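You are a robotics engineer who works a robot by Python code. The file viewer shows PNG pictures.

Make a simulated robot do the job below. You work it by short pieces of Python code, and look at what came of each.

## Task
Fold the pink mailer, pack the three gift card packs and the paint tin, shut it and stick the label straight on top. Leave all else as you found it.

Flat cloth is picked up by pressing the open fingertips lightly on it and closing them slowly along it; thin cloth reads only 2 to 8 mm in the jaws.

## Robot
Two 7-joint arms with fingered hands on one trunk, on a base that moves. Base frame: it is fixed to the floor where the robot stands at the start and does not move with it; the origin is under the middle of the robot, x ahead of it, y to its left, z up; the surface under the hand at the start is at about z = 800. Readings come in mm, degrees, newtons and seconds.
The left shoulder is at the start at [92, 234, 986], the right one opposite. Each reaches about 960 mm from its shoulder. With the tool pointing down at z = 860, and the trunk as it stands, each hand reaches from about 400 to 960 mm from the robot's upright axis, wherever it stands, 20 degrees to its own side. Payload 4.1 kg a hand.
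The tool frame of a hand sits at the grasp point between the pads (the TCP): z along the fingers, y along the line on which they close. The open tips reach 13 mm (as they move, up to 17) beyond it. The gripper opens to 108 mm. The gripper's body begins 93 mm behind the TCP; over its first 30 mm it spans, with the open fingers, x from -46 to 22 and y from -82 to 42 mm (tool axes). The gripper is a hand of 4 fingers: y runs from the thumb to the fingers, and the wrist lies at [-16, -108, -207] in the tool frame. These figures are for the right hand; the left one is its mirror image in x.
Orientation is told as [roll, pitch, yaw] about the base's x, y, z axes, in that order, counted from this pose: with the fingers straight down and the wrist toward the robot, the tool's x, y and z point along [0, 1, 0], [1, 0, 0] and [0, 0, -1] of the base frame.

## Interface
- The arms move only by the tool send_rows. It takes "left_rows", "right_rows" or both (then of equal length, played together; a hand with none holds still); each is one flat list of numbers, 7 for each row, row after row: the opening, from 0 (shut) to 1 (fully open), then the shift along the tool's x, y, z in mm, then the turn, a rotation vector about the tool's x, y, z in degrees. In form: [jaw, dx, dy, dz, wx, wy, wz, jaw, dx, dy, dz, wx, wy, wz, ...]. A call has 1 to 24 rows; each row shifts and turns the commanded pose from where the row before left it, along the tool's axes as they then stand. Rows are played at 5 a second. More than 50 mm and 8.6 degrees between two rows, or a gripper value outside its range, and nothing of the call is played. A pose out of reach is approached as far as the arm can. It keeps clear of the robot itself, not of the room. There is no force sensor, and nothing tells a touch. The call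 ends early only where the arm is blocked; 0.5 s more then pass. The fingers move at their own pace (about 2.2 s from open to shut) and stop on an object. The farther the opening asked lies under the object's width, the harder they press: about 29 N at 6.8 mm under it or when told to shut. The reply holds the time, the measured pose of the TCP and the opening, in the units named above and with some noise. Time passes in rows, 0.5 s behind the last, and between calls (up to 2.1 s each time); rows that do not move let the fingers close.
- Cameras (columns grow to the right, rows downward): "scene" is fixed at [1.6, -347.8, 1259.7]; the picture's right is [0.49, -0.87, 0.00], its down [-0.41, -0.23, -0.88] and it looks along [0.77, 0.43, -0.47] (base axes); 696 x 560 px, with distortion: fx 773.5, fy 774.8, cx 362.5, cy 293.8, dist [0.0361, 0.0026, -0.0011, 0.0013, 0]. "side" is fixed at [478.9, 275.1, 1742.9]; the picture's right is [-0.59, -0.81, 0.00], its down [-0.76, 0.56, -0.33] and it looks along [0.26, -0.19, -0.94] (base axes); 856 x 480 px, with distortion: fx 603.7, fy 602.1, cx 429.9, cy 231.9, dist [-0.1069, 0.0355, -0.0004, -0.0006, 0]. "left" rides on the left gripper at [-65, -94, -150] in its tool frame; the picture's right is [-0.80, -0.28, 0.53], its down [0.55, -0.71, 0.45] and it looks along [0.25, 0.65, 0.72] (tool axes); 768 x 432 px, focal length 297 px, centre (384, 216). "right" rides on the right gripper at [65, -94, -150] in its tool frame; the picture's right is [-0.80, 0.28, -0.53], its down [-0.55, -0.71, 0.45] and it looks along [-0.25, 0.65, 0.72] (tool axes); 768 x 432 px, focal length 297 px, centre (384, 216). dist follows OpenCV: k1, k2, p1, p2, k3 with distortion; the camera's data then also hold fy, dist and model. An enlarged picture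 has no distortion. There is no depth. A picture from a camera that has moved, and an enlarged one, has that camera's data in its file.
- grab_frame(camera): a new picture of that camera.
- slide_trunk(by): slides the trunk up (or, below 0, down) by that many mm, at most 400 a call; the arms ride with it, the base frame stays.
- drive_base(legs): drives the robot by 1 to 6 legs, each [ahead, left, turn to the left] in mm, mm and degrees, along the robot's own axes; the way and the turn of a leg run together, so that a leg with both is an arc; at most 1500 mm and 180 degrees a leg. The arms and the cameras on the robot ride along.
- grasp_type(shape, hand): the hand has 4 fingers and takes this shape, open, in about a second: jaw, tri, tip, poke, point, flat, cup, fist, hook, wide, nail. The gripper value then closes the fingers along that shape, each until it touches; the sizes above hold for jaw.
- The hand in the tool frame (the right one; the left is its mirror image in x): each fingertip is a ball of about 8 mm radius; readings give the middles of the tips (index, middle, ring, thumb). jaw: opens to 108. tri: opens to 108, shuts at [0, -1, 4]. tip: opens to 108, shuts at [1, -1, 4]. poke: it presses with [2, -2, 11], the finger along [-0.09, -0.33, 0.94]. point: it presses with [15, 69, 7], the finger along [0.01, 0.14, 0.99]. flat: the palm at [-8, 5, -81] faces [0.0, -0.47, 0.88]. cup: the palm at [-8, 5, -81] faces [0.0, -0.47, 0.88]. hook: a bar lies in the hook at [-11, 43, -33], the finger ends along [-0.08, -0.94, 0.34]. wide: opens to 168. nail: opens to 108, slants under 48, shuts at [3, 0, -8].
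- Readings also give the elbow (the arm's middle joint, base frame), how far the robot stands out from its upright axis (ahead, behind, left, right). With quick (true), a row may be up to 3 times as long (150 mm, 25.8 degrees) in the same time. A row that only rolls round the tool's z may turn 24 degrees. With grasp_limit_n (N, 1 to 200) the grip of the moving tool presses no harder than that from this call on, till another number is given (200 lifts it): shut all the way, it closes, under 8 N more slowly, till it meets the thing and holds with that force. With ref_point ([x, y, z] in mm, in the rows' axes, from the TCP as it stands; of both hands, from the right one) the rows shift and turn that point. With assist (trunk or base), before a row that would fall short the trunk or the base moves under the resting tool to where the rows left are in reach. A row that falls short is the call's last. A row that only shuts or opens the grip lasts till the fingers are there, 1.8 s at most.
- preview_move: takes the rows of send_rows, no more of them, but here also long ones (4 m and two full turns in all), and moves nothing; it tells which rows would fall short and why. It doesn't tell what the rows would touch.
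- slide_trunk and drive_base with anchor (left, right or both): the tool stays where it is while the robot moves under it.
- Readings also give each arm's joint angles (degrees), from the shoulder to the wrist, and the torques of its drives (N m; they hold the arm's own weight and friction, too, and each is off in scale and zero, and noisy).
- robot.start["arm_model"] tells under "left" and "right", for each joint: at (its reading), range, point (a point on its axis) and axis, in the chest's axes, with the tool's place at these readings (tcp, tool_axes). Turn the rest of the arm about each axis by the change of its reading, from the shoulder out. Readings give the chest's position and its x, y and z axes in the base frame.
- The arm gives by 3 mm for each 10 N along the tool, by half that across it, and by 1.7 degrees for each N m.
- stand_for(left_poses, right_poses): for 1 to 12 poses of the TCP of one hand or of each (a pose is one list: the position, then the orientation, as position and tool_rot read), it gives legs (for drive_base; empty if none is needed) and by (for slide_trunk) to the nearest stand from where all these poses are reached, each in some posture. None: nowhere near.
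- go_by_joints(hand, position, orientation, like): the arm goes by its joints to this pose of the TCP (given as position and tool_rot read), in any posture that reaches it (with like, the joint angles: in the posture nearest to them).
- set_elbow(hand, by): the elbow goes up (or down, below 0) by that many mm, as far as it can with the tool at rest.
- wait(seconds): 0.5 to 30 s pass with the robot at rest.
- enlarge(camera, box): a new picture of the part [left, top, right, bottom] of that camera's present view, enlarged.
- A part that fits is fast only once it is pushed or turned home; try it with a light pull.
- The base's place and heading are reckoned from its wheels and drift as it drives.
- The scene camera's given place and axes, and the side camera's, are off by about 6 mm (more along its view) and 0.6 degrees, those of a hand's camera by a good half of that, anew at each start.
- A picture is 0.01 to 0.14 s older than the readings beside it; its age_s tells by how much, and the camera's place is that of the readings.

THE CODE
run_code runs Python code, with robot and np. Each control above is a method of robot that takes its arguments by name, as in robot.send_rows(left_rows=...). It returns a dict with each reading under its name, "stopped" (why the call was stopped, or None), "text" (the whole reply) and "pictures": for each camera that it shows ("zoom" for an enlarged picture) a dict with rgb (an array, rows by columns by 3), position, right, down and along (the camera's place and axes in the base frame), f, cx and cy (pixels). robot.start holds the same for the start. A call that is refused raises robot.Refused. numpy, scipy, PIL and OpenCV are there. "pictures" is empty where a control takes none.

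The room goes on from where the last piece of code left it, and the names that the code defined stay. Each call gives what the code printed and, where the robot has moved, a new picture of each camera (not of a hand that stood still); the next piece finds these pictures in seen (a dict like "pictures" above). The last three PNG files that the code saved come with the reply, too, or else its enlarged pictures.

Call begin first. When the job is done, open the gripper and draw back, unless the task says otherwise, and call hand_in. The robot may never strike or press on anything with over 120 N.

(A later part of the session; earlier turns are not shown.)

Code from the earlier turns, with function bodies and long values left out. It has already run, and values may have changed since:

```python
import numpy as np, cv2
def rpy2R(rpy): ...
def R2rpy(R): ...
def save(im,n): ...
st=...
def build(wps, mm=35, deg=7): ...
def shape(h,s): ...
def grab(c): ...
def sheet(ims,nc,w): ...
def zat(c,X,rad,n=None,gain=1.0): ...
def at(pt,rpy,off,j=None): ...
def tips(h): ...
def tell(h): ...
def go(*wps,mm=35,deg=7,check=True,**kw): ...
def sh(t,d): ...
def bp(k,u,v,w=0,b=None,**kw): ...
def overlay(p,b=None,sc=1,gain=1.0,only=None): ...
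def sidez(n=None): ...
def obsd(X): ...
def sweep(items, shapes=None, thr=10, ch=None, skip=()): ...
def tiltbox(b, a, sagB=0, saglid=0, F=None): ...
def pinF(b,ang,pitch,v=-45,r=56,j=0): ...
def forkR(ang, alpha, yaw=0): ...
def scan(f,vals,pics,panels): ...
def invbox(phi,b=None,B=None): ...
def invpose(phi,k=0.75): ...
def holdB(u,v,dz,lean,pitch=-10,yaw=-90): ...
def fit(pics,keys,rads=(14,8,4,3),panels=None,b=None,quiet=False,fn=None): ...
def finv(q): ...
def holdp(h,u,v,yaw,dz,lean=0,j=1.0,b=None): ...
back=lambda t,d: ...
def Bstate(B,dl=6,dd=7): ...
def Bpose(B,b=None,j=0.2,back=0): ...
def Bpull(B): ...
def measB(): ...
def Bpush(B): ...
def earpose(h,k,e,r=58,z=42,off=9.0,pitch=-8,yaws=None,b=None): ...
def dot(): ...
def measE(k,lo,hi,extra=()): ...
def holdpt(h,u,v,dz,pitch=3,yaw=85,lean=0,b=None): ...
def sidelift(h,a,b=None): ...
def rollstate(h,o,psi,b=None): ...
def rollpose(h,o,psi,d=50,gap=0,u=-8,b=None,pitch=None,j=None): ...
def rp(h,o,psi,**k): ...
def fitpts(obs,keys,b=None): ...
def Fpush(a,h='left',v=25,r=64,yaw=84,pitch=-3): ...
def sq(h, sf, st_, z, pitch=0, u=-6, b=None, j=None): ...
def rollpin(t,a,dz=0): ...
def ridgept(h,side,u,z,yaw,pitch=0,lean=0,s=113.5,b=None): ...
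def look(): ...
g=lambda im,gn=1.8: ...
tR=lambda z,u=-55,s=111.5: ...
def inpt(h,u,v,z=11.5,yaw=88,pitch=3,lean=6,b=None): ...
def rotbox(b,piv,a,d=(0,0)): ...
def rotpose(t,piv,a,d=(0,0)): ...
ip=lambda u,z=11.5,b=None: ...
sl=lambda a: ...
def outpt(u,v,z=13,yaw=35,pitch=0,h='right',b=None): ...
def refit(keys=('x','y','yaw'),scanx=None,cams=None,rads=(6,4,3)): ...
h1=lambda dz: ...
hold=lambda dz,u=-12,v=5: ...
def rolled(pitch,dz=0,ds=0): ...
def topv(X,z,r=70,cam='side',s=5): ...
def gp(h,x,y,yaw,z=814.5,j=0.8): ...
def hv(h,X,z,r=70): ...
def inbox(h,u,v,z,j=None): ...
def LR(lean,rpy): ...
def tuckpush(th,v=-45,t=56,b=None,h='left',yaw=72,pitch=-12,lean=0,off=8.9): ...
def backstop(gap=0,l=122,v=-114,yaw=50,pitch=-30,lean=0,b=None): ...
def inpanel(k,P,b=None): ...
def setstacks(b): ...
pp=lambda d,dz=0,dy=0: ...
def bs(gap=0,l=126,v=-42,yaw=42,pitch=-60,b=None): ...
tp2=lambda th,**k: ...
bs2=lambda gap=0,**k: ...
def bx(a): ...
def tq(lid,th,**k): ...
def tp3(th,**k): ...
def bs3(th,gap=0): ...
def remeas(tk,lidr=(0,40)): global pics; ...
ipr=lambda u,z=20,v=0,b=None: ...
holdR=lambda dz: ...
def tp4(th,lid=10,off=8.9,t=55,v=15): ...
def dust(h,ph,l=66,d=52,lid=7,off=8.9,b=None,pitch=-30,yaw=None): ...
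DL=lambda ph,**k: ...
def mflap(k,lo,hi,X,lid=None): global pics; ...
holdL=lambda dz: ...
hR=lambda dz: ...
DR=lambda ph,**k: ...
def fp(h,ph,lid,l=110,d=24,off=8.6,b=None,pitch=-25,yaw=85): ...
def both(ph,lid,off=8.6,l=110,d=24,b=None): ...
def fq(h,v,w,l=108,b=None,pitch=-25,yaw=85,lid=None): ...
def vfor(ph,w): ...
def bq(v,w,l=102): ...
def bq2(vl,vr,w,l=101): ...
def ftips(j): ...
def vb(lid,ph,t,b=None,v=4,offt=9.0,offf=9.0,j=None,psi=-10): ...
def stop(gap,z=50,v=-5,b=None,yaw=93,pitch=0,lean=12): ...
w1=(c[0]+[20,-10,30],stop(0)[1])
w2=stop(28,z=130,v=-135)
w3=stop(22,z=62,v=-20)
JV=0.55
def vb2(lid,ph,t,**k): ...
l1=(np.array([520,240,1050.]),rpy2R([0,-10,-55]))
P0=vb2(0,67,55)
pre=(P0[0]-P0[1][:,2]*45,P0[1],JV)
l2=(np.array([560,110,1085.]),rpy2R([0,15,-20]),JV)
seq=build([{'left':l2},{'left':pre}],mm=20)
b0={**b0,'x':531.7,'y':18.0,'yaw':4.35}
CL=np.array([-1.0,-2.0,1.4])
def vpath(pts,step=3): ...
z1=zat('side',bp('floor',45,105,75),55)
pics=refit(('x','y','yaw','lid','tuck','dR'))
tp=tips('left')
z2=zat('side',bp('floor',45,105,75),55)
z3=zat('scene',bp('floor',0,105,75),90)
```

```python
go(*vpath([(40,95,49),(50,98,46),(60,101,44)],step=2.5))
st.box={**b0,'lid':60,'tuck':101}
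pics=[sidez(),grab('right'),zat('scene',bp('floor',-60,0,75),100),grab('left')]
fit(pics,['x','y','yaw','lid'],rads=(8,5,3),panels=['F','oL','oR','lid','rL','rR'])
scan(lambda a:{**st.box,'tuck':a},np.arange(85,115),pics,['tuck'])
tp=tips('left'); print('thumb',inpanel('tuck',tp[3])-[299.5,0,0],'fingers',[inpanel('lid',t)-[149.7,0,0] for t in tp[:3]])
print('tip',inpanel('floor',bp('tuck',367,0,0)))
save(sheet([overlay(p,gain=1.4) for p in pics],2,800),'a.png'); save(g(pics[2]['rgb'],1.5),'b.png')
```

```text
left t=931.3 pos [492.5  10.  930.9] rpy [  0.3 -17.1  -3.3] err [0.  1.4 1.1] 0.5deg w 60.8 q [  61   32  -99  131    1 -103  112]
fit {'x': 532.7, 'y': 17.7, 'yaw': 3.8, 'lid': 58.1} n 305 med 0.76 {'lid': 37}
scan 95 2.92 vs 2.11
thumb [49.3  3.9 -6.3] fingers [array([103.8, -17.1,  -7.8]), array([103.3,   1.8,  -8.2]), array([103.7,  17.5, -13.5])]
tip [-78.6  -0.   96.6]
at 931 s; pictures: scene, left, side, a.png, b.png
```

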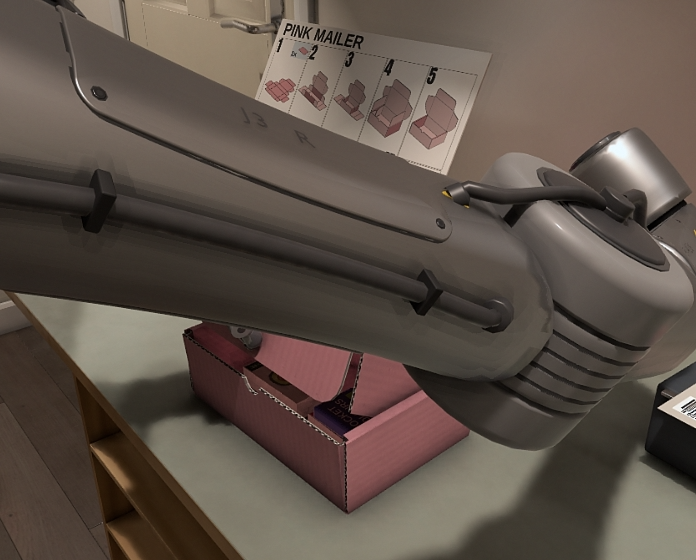

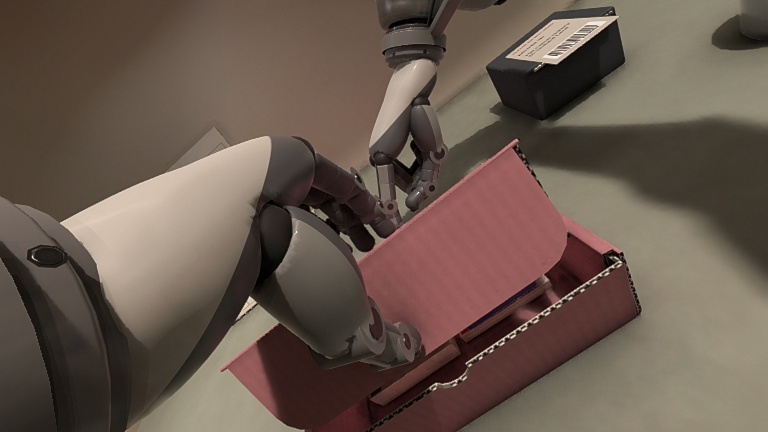

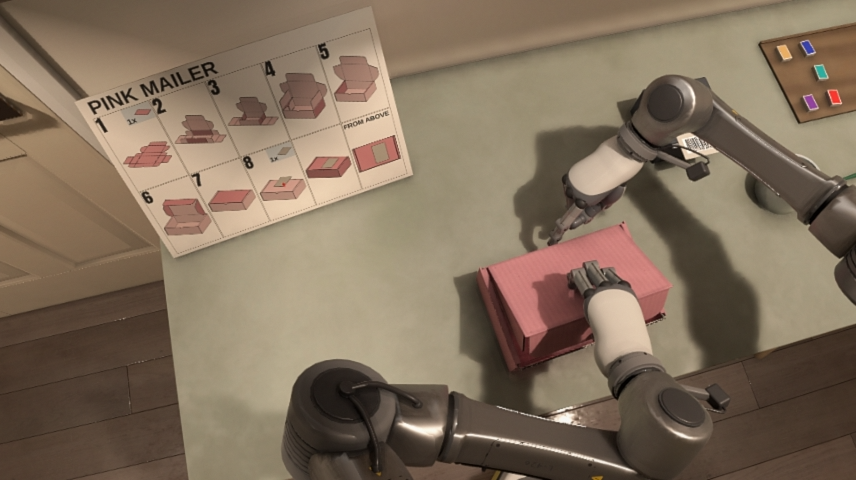

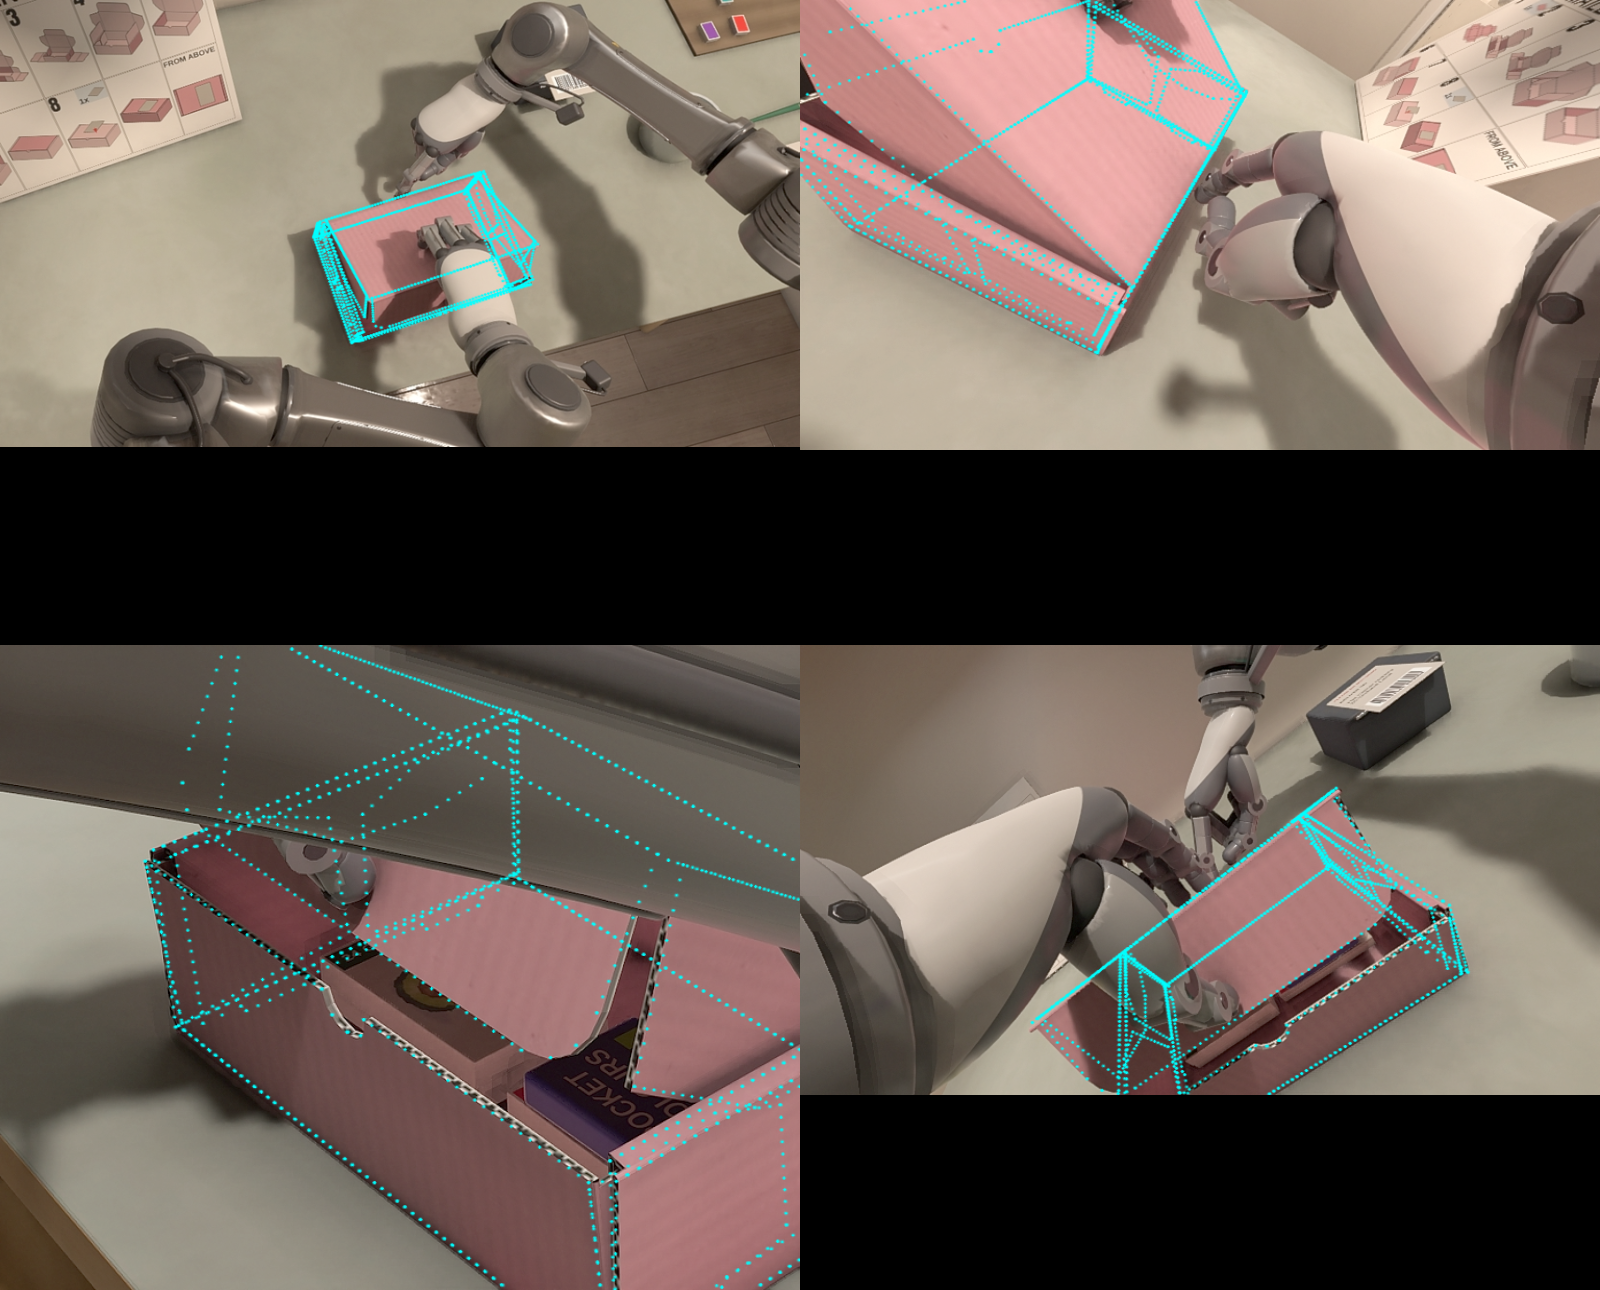

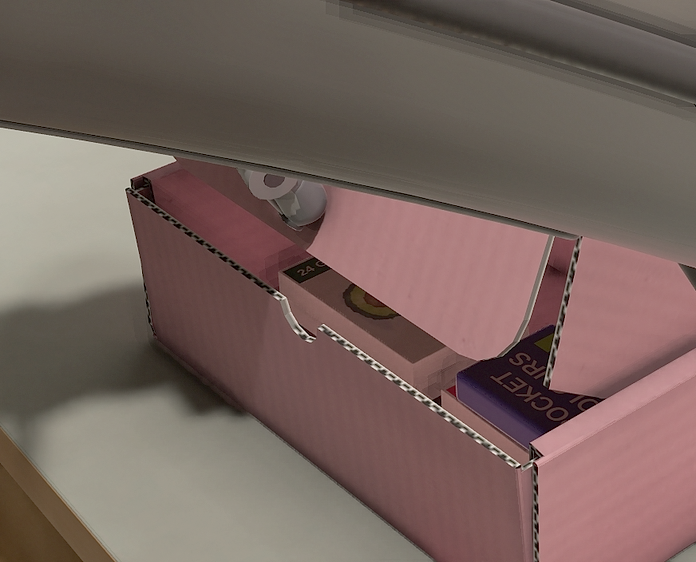

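```python
def look2(lid,tk):
    global pics
    st.box={**st.box,'lid':lid,'tuck':tk}
    pics=[sidez(),grab('right'),zat('scene',bp('floor',-60,-20,75),85),grab('left')]
    fit(pics,['x','y','yaw','lid','F'],rads=(8,5,3),panels=['F','oL','oR','lid','rL','rR'])
    scan(lambda a:{**st.box,'tuck':a},np.arange(tk-12,tk+12),pics,['tuck'])
    tp=tips('left'); print('thumb',inpanel('tuck',tp[3])-[299.5,0,0],'floor',inpanel('floor',tp[3]),'fingers',[inpanel('lid',t)-[149.7,0,0] for t in tp[:3]])
    print('tip',inpanel('floor',bp('tuck',367,0,-1.35)),'F top inner',inpanel('floor',bp('F',-149.1,50,1.35)))
    save(sheet([overlay(p,gain=1.4) for p in pics],2,800),'a.png'); save(g(pics[2]['rgb'],1.5),'b.png')
go(*vpath([(60,101,44),(61,106,42),(65,106,41)],step=1.5))
look2(63.5,101)
```

```text
left t=932.6 pos [495.    9.1 918.7] rpy [  0.1 -19.   -3.6] err [1.6 0.3 0.1] 0.4deg w 60.0 q [  60   32 -101  129   -3 -102  112]
fit {'x': 535.2, 'y': 17.0, 'yaw': 3.6, 'lid': 64.0, 'F': 85.9} n 331 med 0.77 {'lid': 64, 'F': 80}
scan 98 2.15 vs 1.84
thumb [45.1  3.  -6.7] floor [-75.7   3.  102.3] fingers [array([ 99.2, -19.1,  -7.6]), array([97.1, -0.1, -9.8]), array([ 96.9,  17. , -14.1])]
tip [-78.2   0.   79.4] F top inner [-80.3  50.   72.5]
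at 933 s; pictures: scene, left, side, a.png, b.png
```

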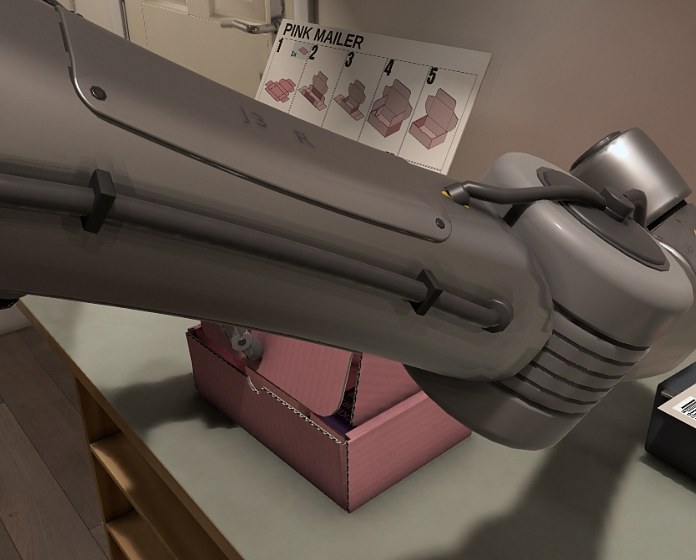

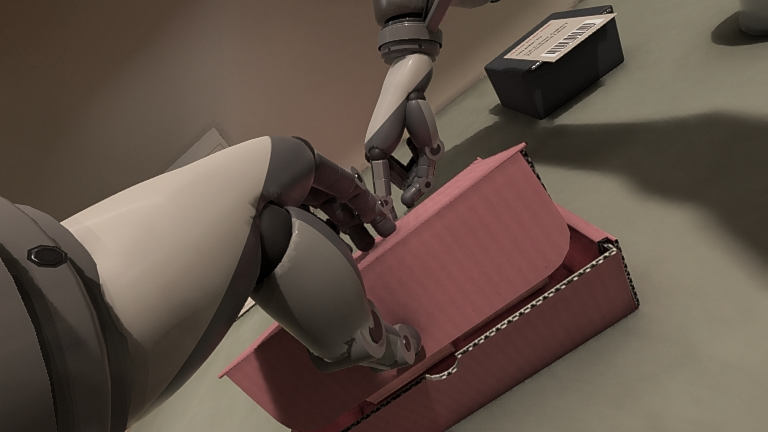

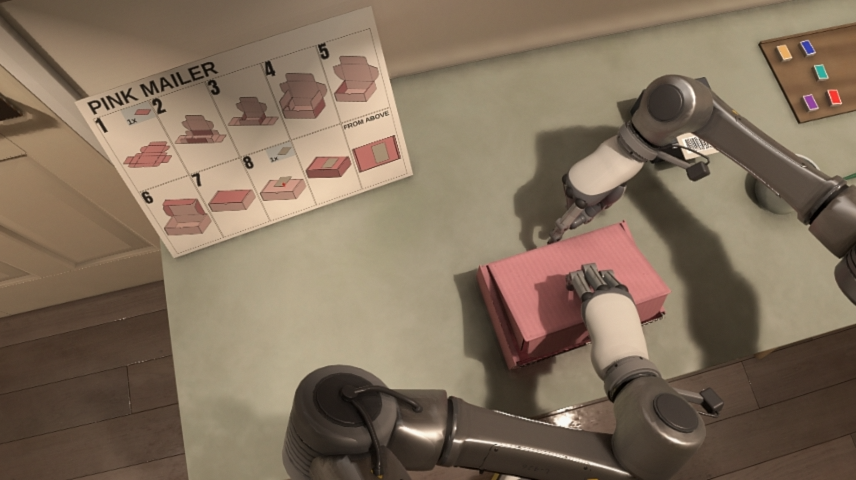

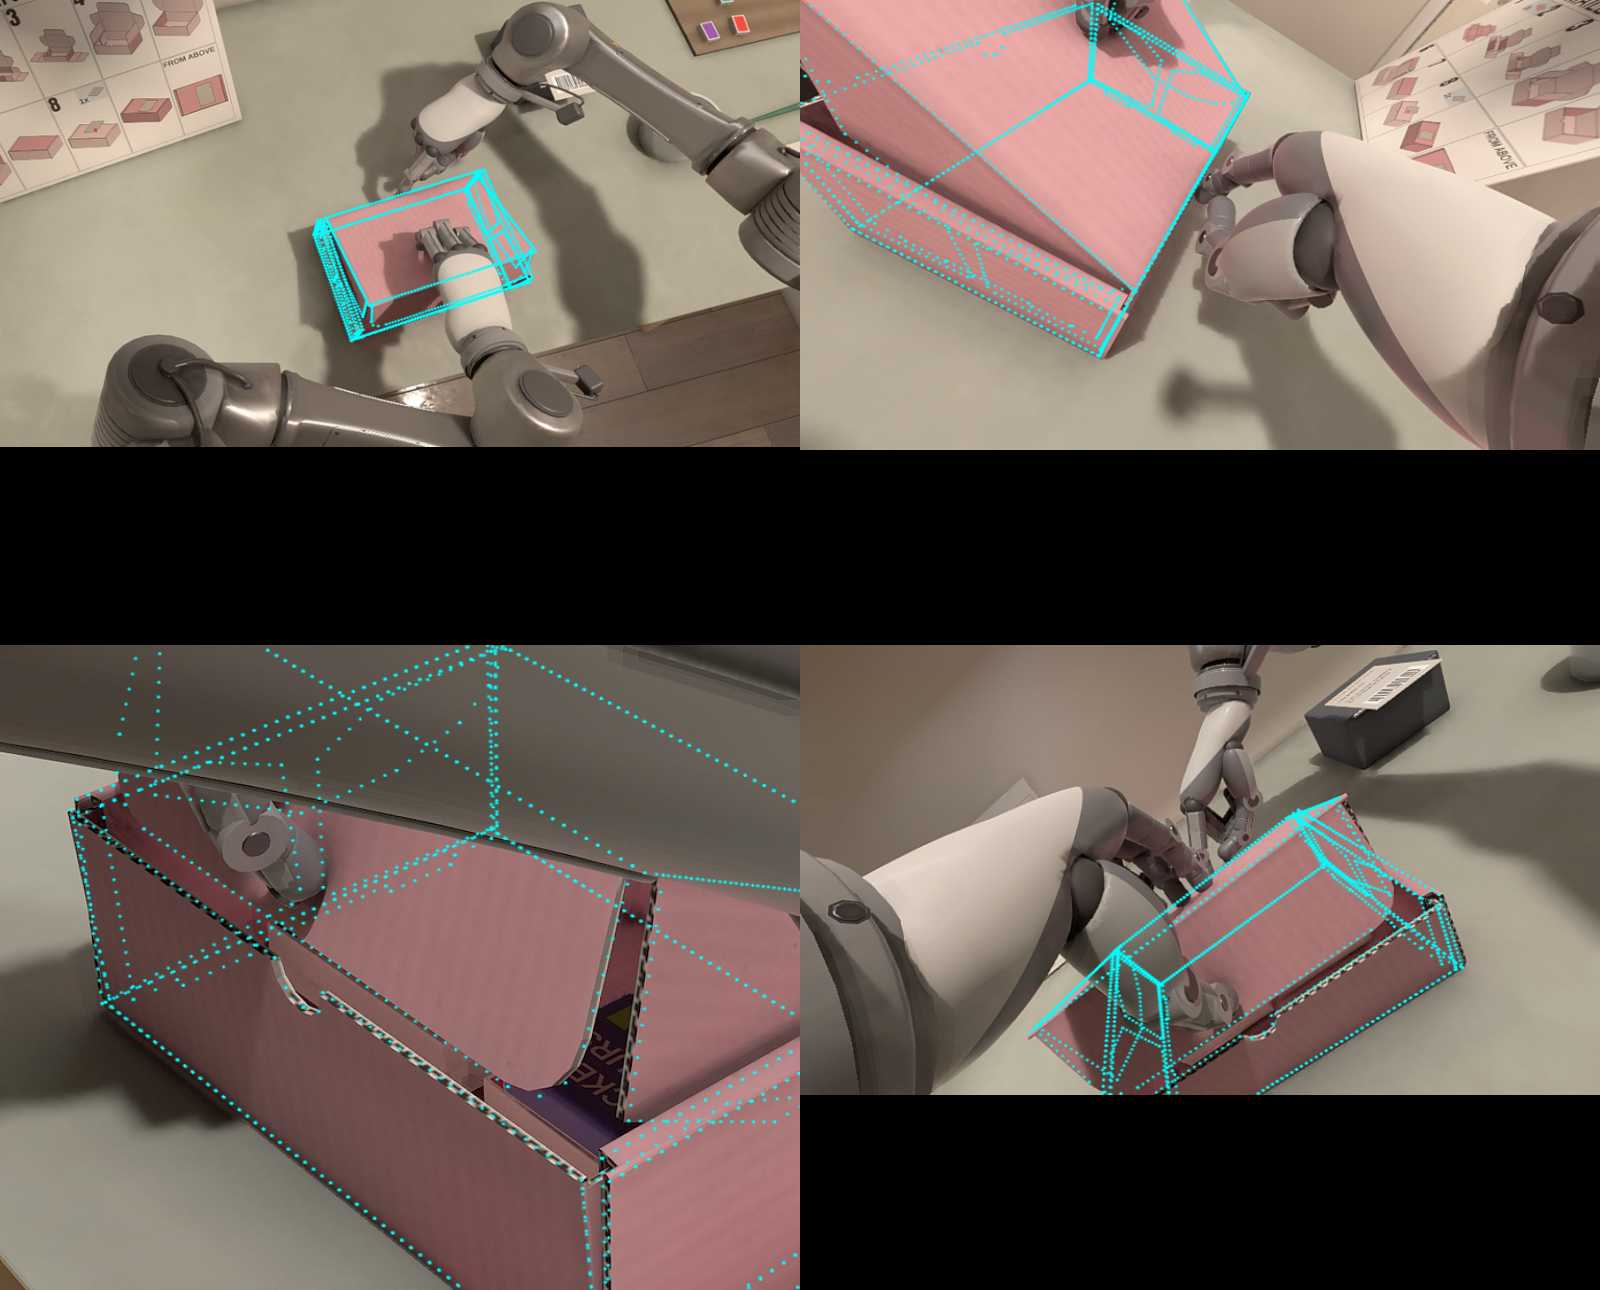

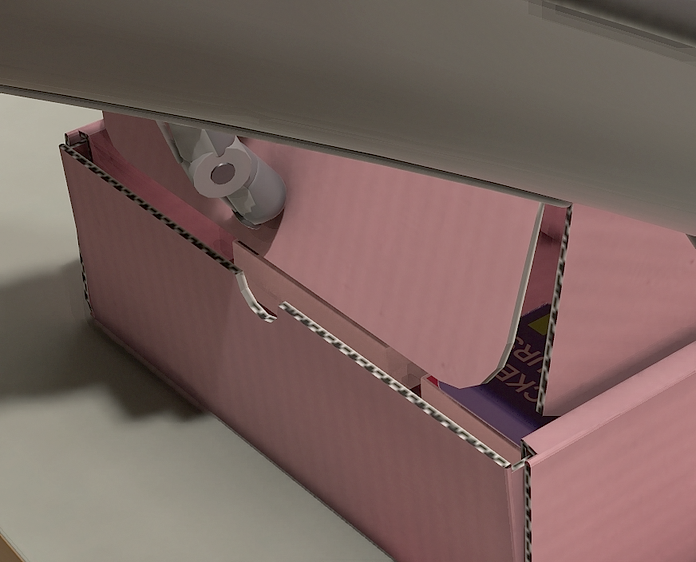

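```python
print('stop tip in B',inpanel('B',tips('right')[0]),st.last['right_fingertips'])
go({'right':sh(st.cmd['right'],[-3.2,-0.2,0]),'n':3})
print('stop tip in B',inpanel('B',tips('right')[0]))
go(*vpath([(65,106,41),(67,106,41)],step=1))
look2(66,101)
```

```text
stop tip in B [126.4  -6.6  -6.5] [[14.8, 66.7, 0.0], [-10.9, -7.5, -62.0], [-27.5, -10.5, -68.0], [10.7, 33.3, -29.8]]
right t=933.6 pos [640.1 -49.  847.6] rpy [12.  -1.6 96.8] err [ 1.5 -2.3  0.9] 0.4deg w 103.7 q [ 57  23 -53  41 -78  78 101]
stop tip in B [127.6  -5.7  -6.6]
left t=934.5 pos [492.7  10.  914.3] rpy [ -0.1 -20.7  -3.7] err [ 0.8  1.3 -0.2] 0.2deg w 59.3 q [  60   32 -103  128   -6 -102  113]
fit {'x': 535.3, 'y': 16.9, 'yaw': 3.6, 'lid': 66.0, 'F': 86.0} n 341 med 0.66 {'lid': 66, 'F': 82}
scan 94 3.31 vs 1.92
thumb [45.2  4.1 -2.9] floor [-75.9   4.1  96.9] fingers [array([ 98.5, -17. ,  -6.4]), array([97.1,  1.3, -8.1]), array([ 97.3,  18.2, -13.3])]
tip [-82.7   0.   75.6] F top inner [-80.2  50.   72.5]
at 934 s; pictures: scene, right, left, side, a.png, b.png
```

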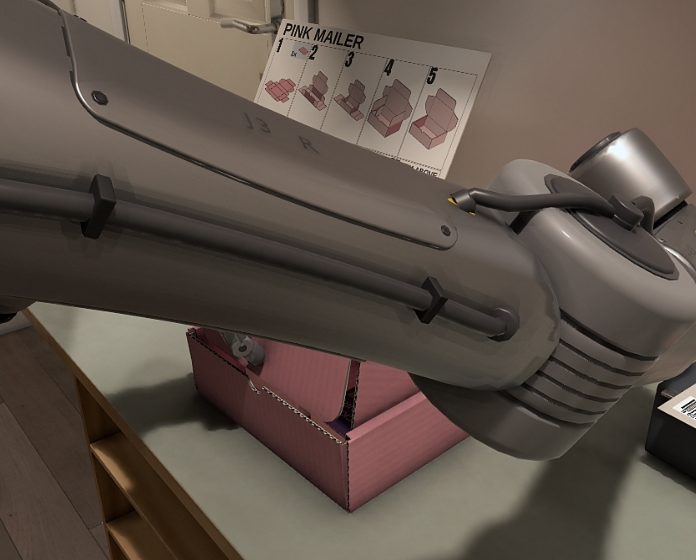

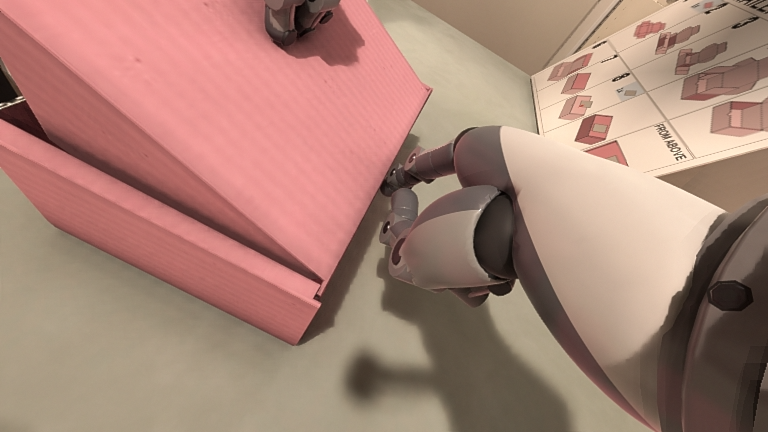

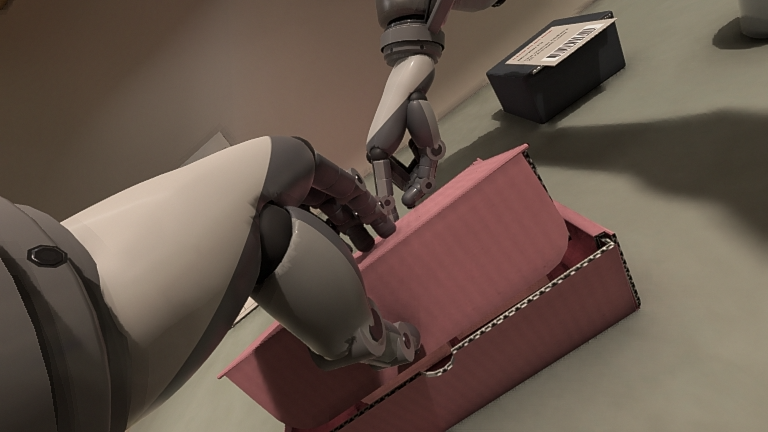

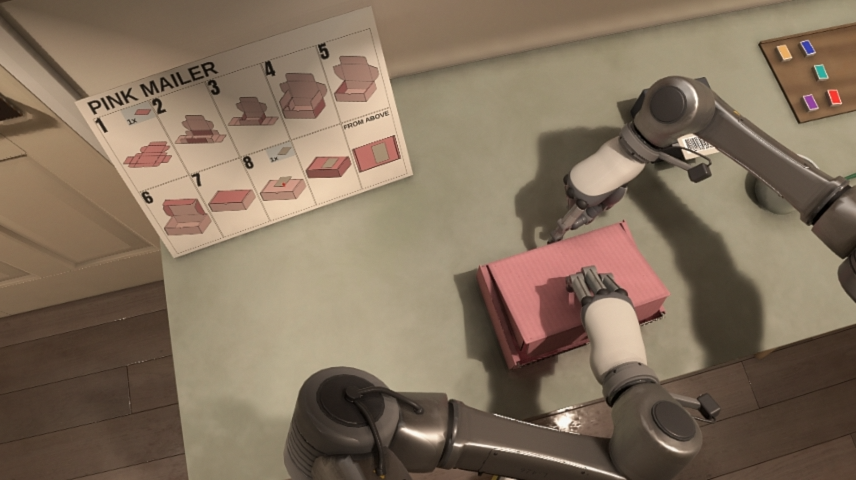

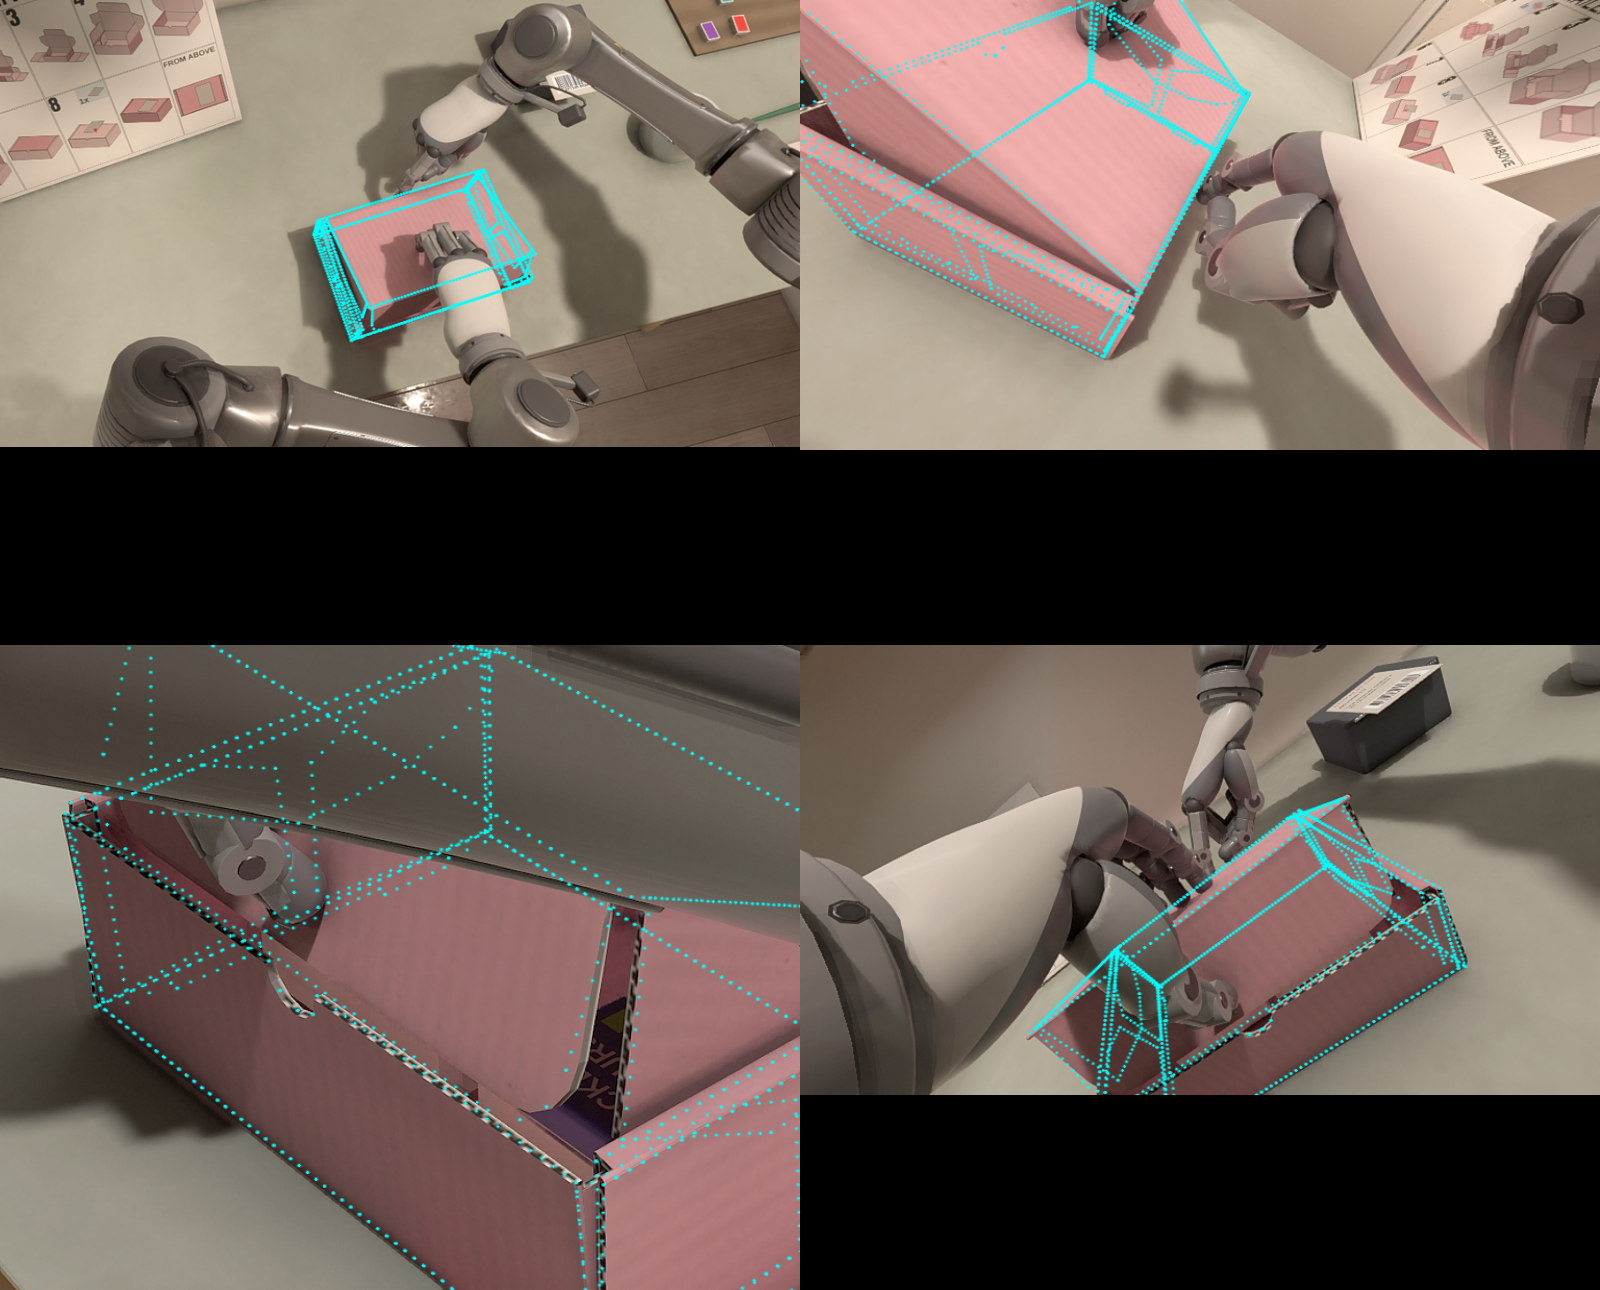

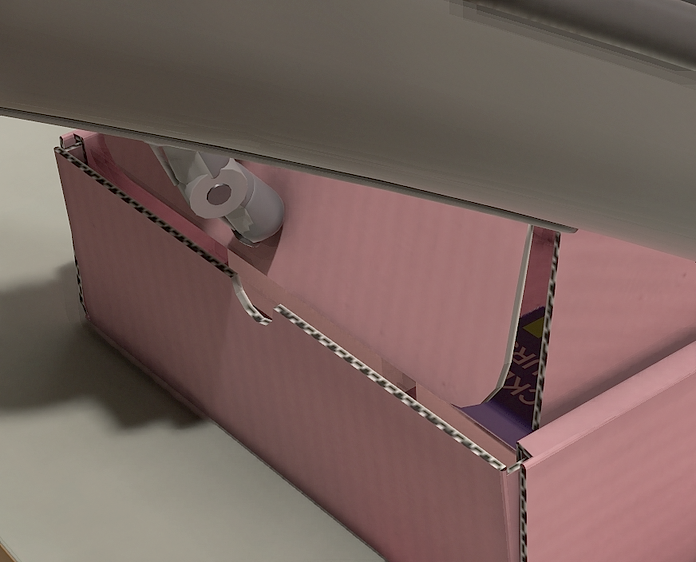

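```python
zs=zat('scene',bp('floor',-72,-80,85),40); zl=zat('left',bp('floor',-72,-80,85),45)
ims=[]
for tk in (98,101,104):
    b={**st.box,'tuck':tk}; print(tk,inpanel('floor',bp('tuck',367,0,-1.35,b=b)))
    ims+=[overlay(zs,b,gain=1.5,only=['tuck','F']),overlay(zl,b,gain=1.5,only=['tuck','F'])]
save(sheet(ims,2,640),'a.png')
```

```text
98 [-78.3   0.   74. ]
101 [-74.9  -0.   72.9]
104 [-71.5  -0.   72. ]
at 934 s; pictures: a.png
```

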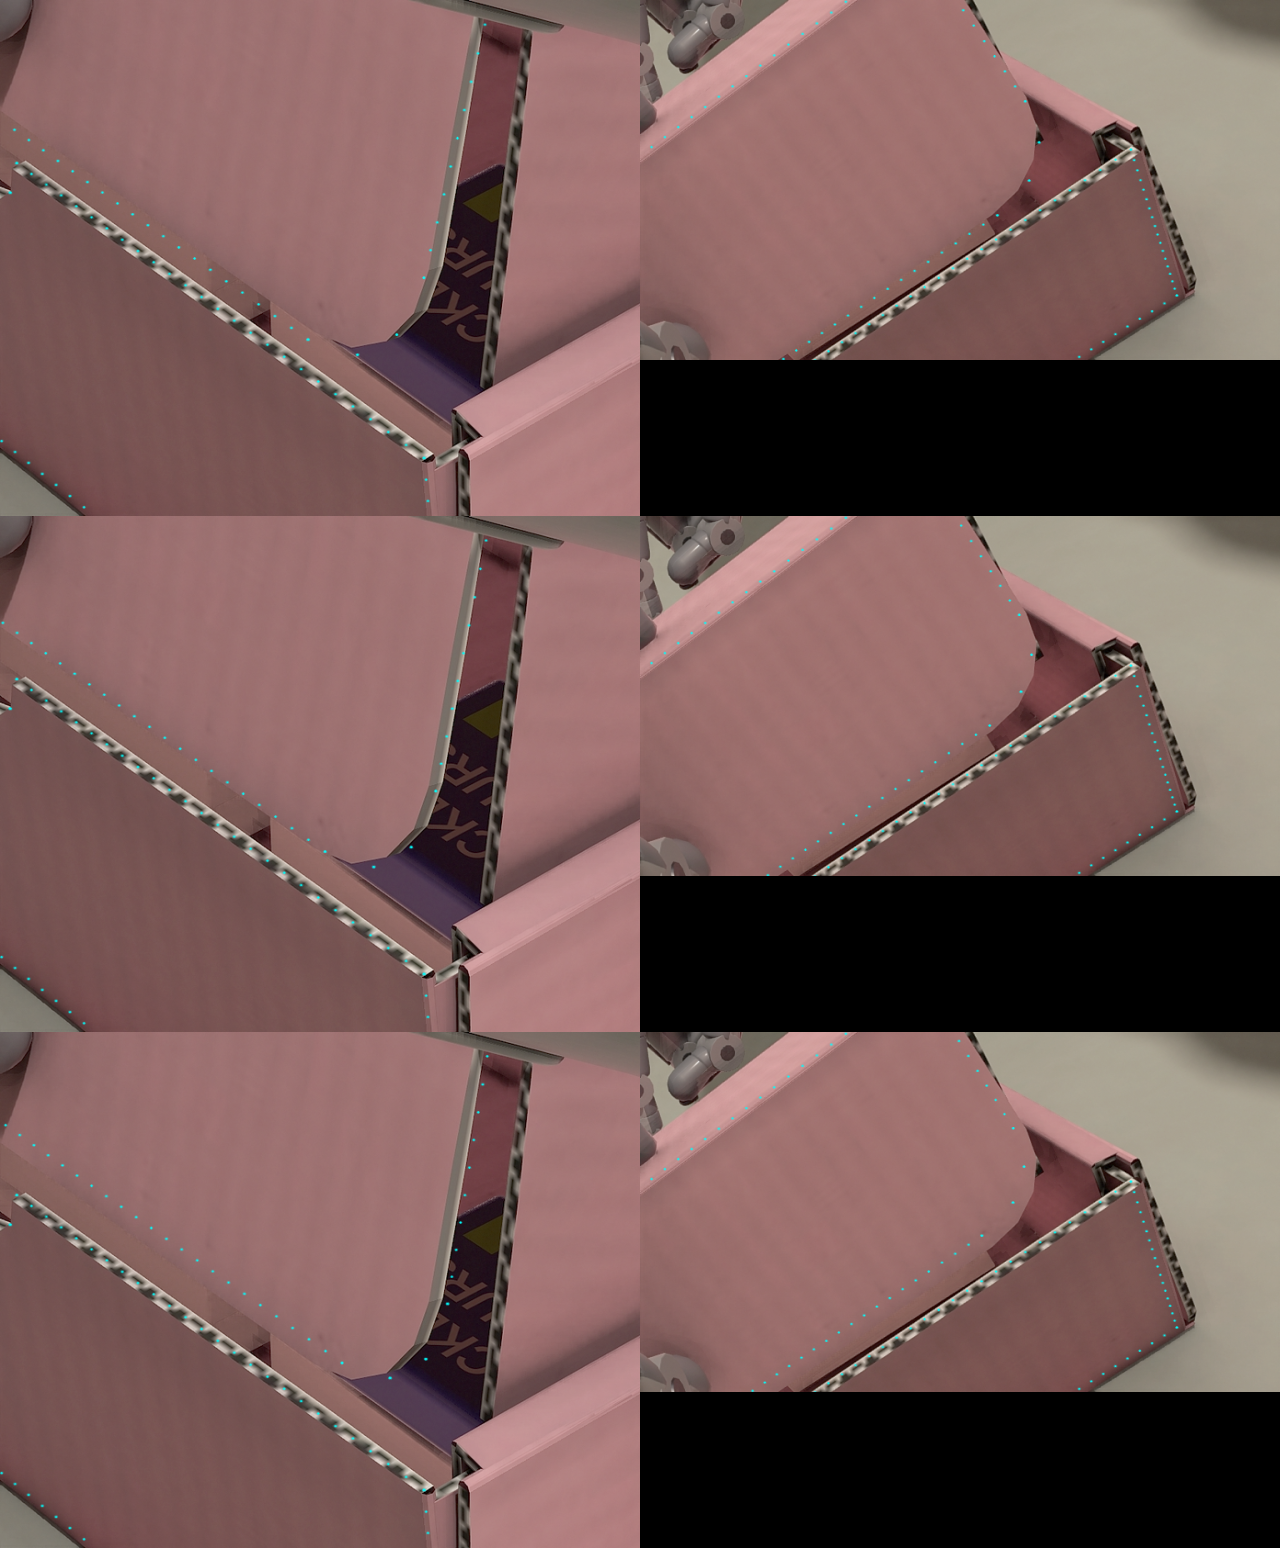

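```python
go(*vpath([(67,106,41),(69,106,40),(72.5,104.5,38.5)],step=1))
st.box={**st.box,'lid':71.5,'tuck':99}
pics=[sidez(),grab('right'),zat('scene',bp('floor',-60,-20,75),85),grab('left')]
fit(pics,['x','y','yaw','lid','F'],rads=(8,5,3),panels=['F','oL','oR','lid','rL','rR'])
tp=tips('left'); print('thumb',inpanel('tuck',tp[3])-[299.5,0,0],'floor',inpanel('floor',tp[3]),'fingers',[inpanel('lid',t)-[149.7,0,0] for t in tp[:3]])
print('tip',inpanel('floor',bp('tuck',367,0,-1.35)))
save(g(pics[2]['rgb'],1.5),'b.png')
```

```text
left t=936.4 pos [489.6  10.1 904.1] rpy [  0.1 -23.6  -3.7] err [ 0.8  1.5 -0.3] 0.3deg w 59.0 q [  58   30 -105  126  -11 -103  114]
fit {'x': 534.7, 'y': 16.6, 'yaw': 3.5, 'lid': 71.0, 'F': 85.8} n 350 med 0.59 {'lid': 76, 'F': 89}
thumb [43.4  4.5 -7.9] floor [-78.2   4.5  84.8] fingers [array([ 97.8, -15.8,  -6.2]), array([94.3,  1.5, -7.7]), array([ 95.9,  18.8, -12.9])]
tip [-76.6  -0.   59.9]
at 936 s; pictures: scene, left, side, b.png
```

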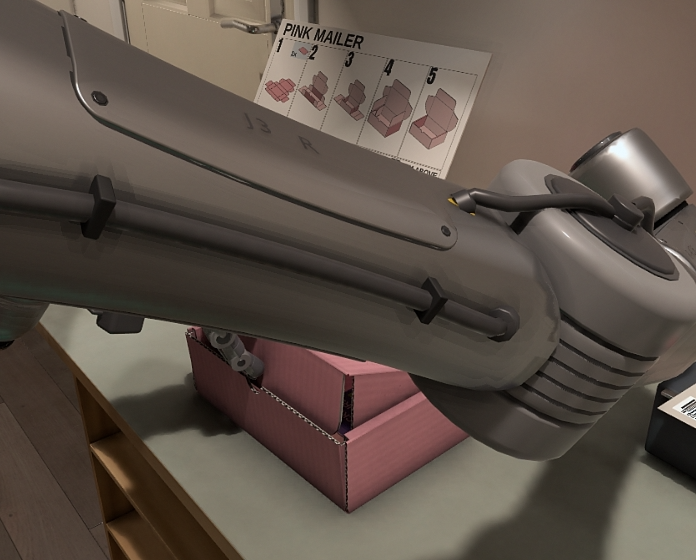

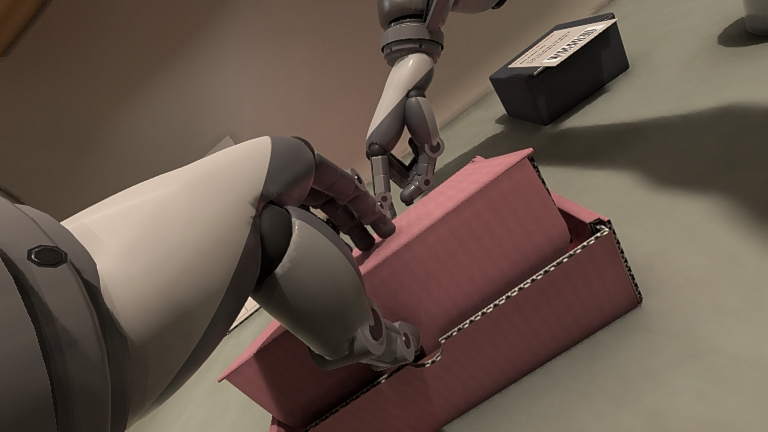

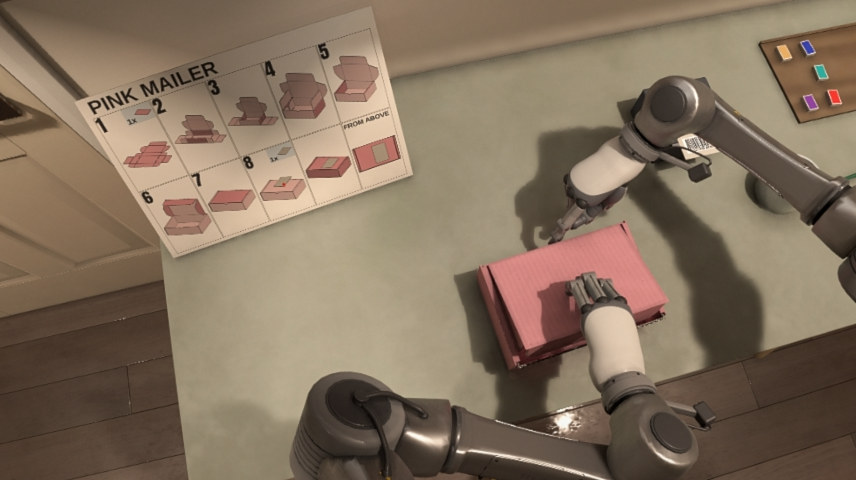

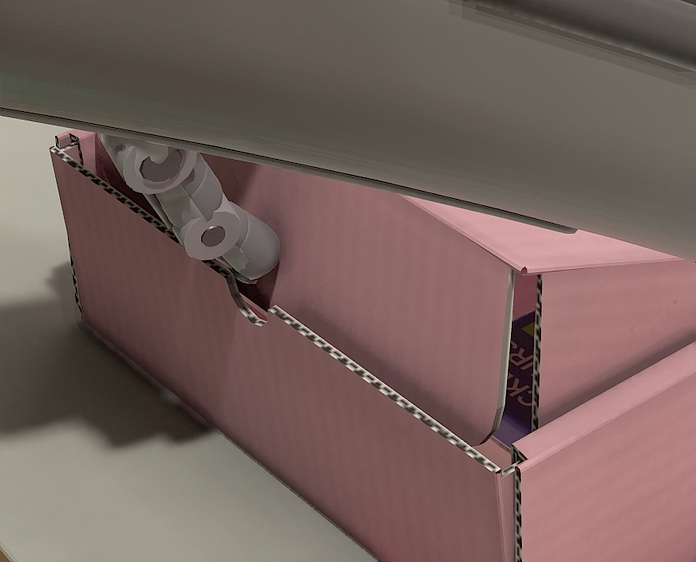

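```python
b1=dict(st.box)
IDX=np.array([-7.5,37.1,4.2])
c=st.cmd['left']; I0=c[0]+c[1]@IDX; q0=inpanel('lid',I0,b1); print(q0, R2rpy(c[1]))
def lp(lid,pitch,l=None,yaw=-1): return at(bp('lid',q0[0] if l is None else 149.7+l,q0[1],q0[2],b=b1,lid=lid),[0,pitch,yaw],IDX,JV)
its=[(71,-14,None),(71,-5,None),(75,-5,None),(80,-5,None),(85,-5,None),(89,-5,None)]
sweep([(str(a),{'left':lp(*a)},{**b1,'lid':a[0],'tuck':np.interp(a[0],[71,80,91],[99,95,89])}) for a in its],thr=10)
go(*[{'left':lp(*a),'n':3} for a in its])
st.box={**b1,'lid':88,'tuck':90}
pics=[sidez(),grab('right'),zat('scene',bp('floor',-40,-20,60),110),grab('left')]
fit(pics,['x','y','yaw','lid','F'],rads=(8,5,3),panels=['F','oL','oR','lid','rL','rR'])
print(tips('left'))
save(g(pics[2]['rgb'],1.5),'b.png')
```

```text
[248.5 -16.9  -6.4] [  0.  -23.4  -3.6]
l:indextip/lid -2@(71, -14, None); l:middletip/lid -2@(89, -5, None); l:ringtip/lid 2@(89, -5, None); l:thumbtip/tuck 6@(71, -14, None); l:thumbtip/F 8@(89, -5, None); l:index2/lid 8@(71, -14, None)
left t=940.5 pos [478.6   8.  886.3] rpy [ 0.1 -5.1 -0.8] err [ 0.   1.5 -0. ] 0.3deg w 59.1 q [ 59  31 -95 128  12 -99 111]
fit {'x': 531.3, 'y': 15.7, 'yaw': 3.5, 'lid': 89.5, 'F': 84.9} n 477 med 0.83 {'lid': 50, 'F': 92}
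[[517.1  -1.6 885. ]
 [515.7  17.  885.1]
 [517.8  34.5 890.4]
 [441.2  12.5 879.9]]
at 940 s; pictures: scene, right, left, side, b.png
```

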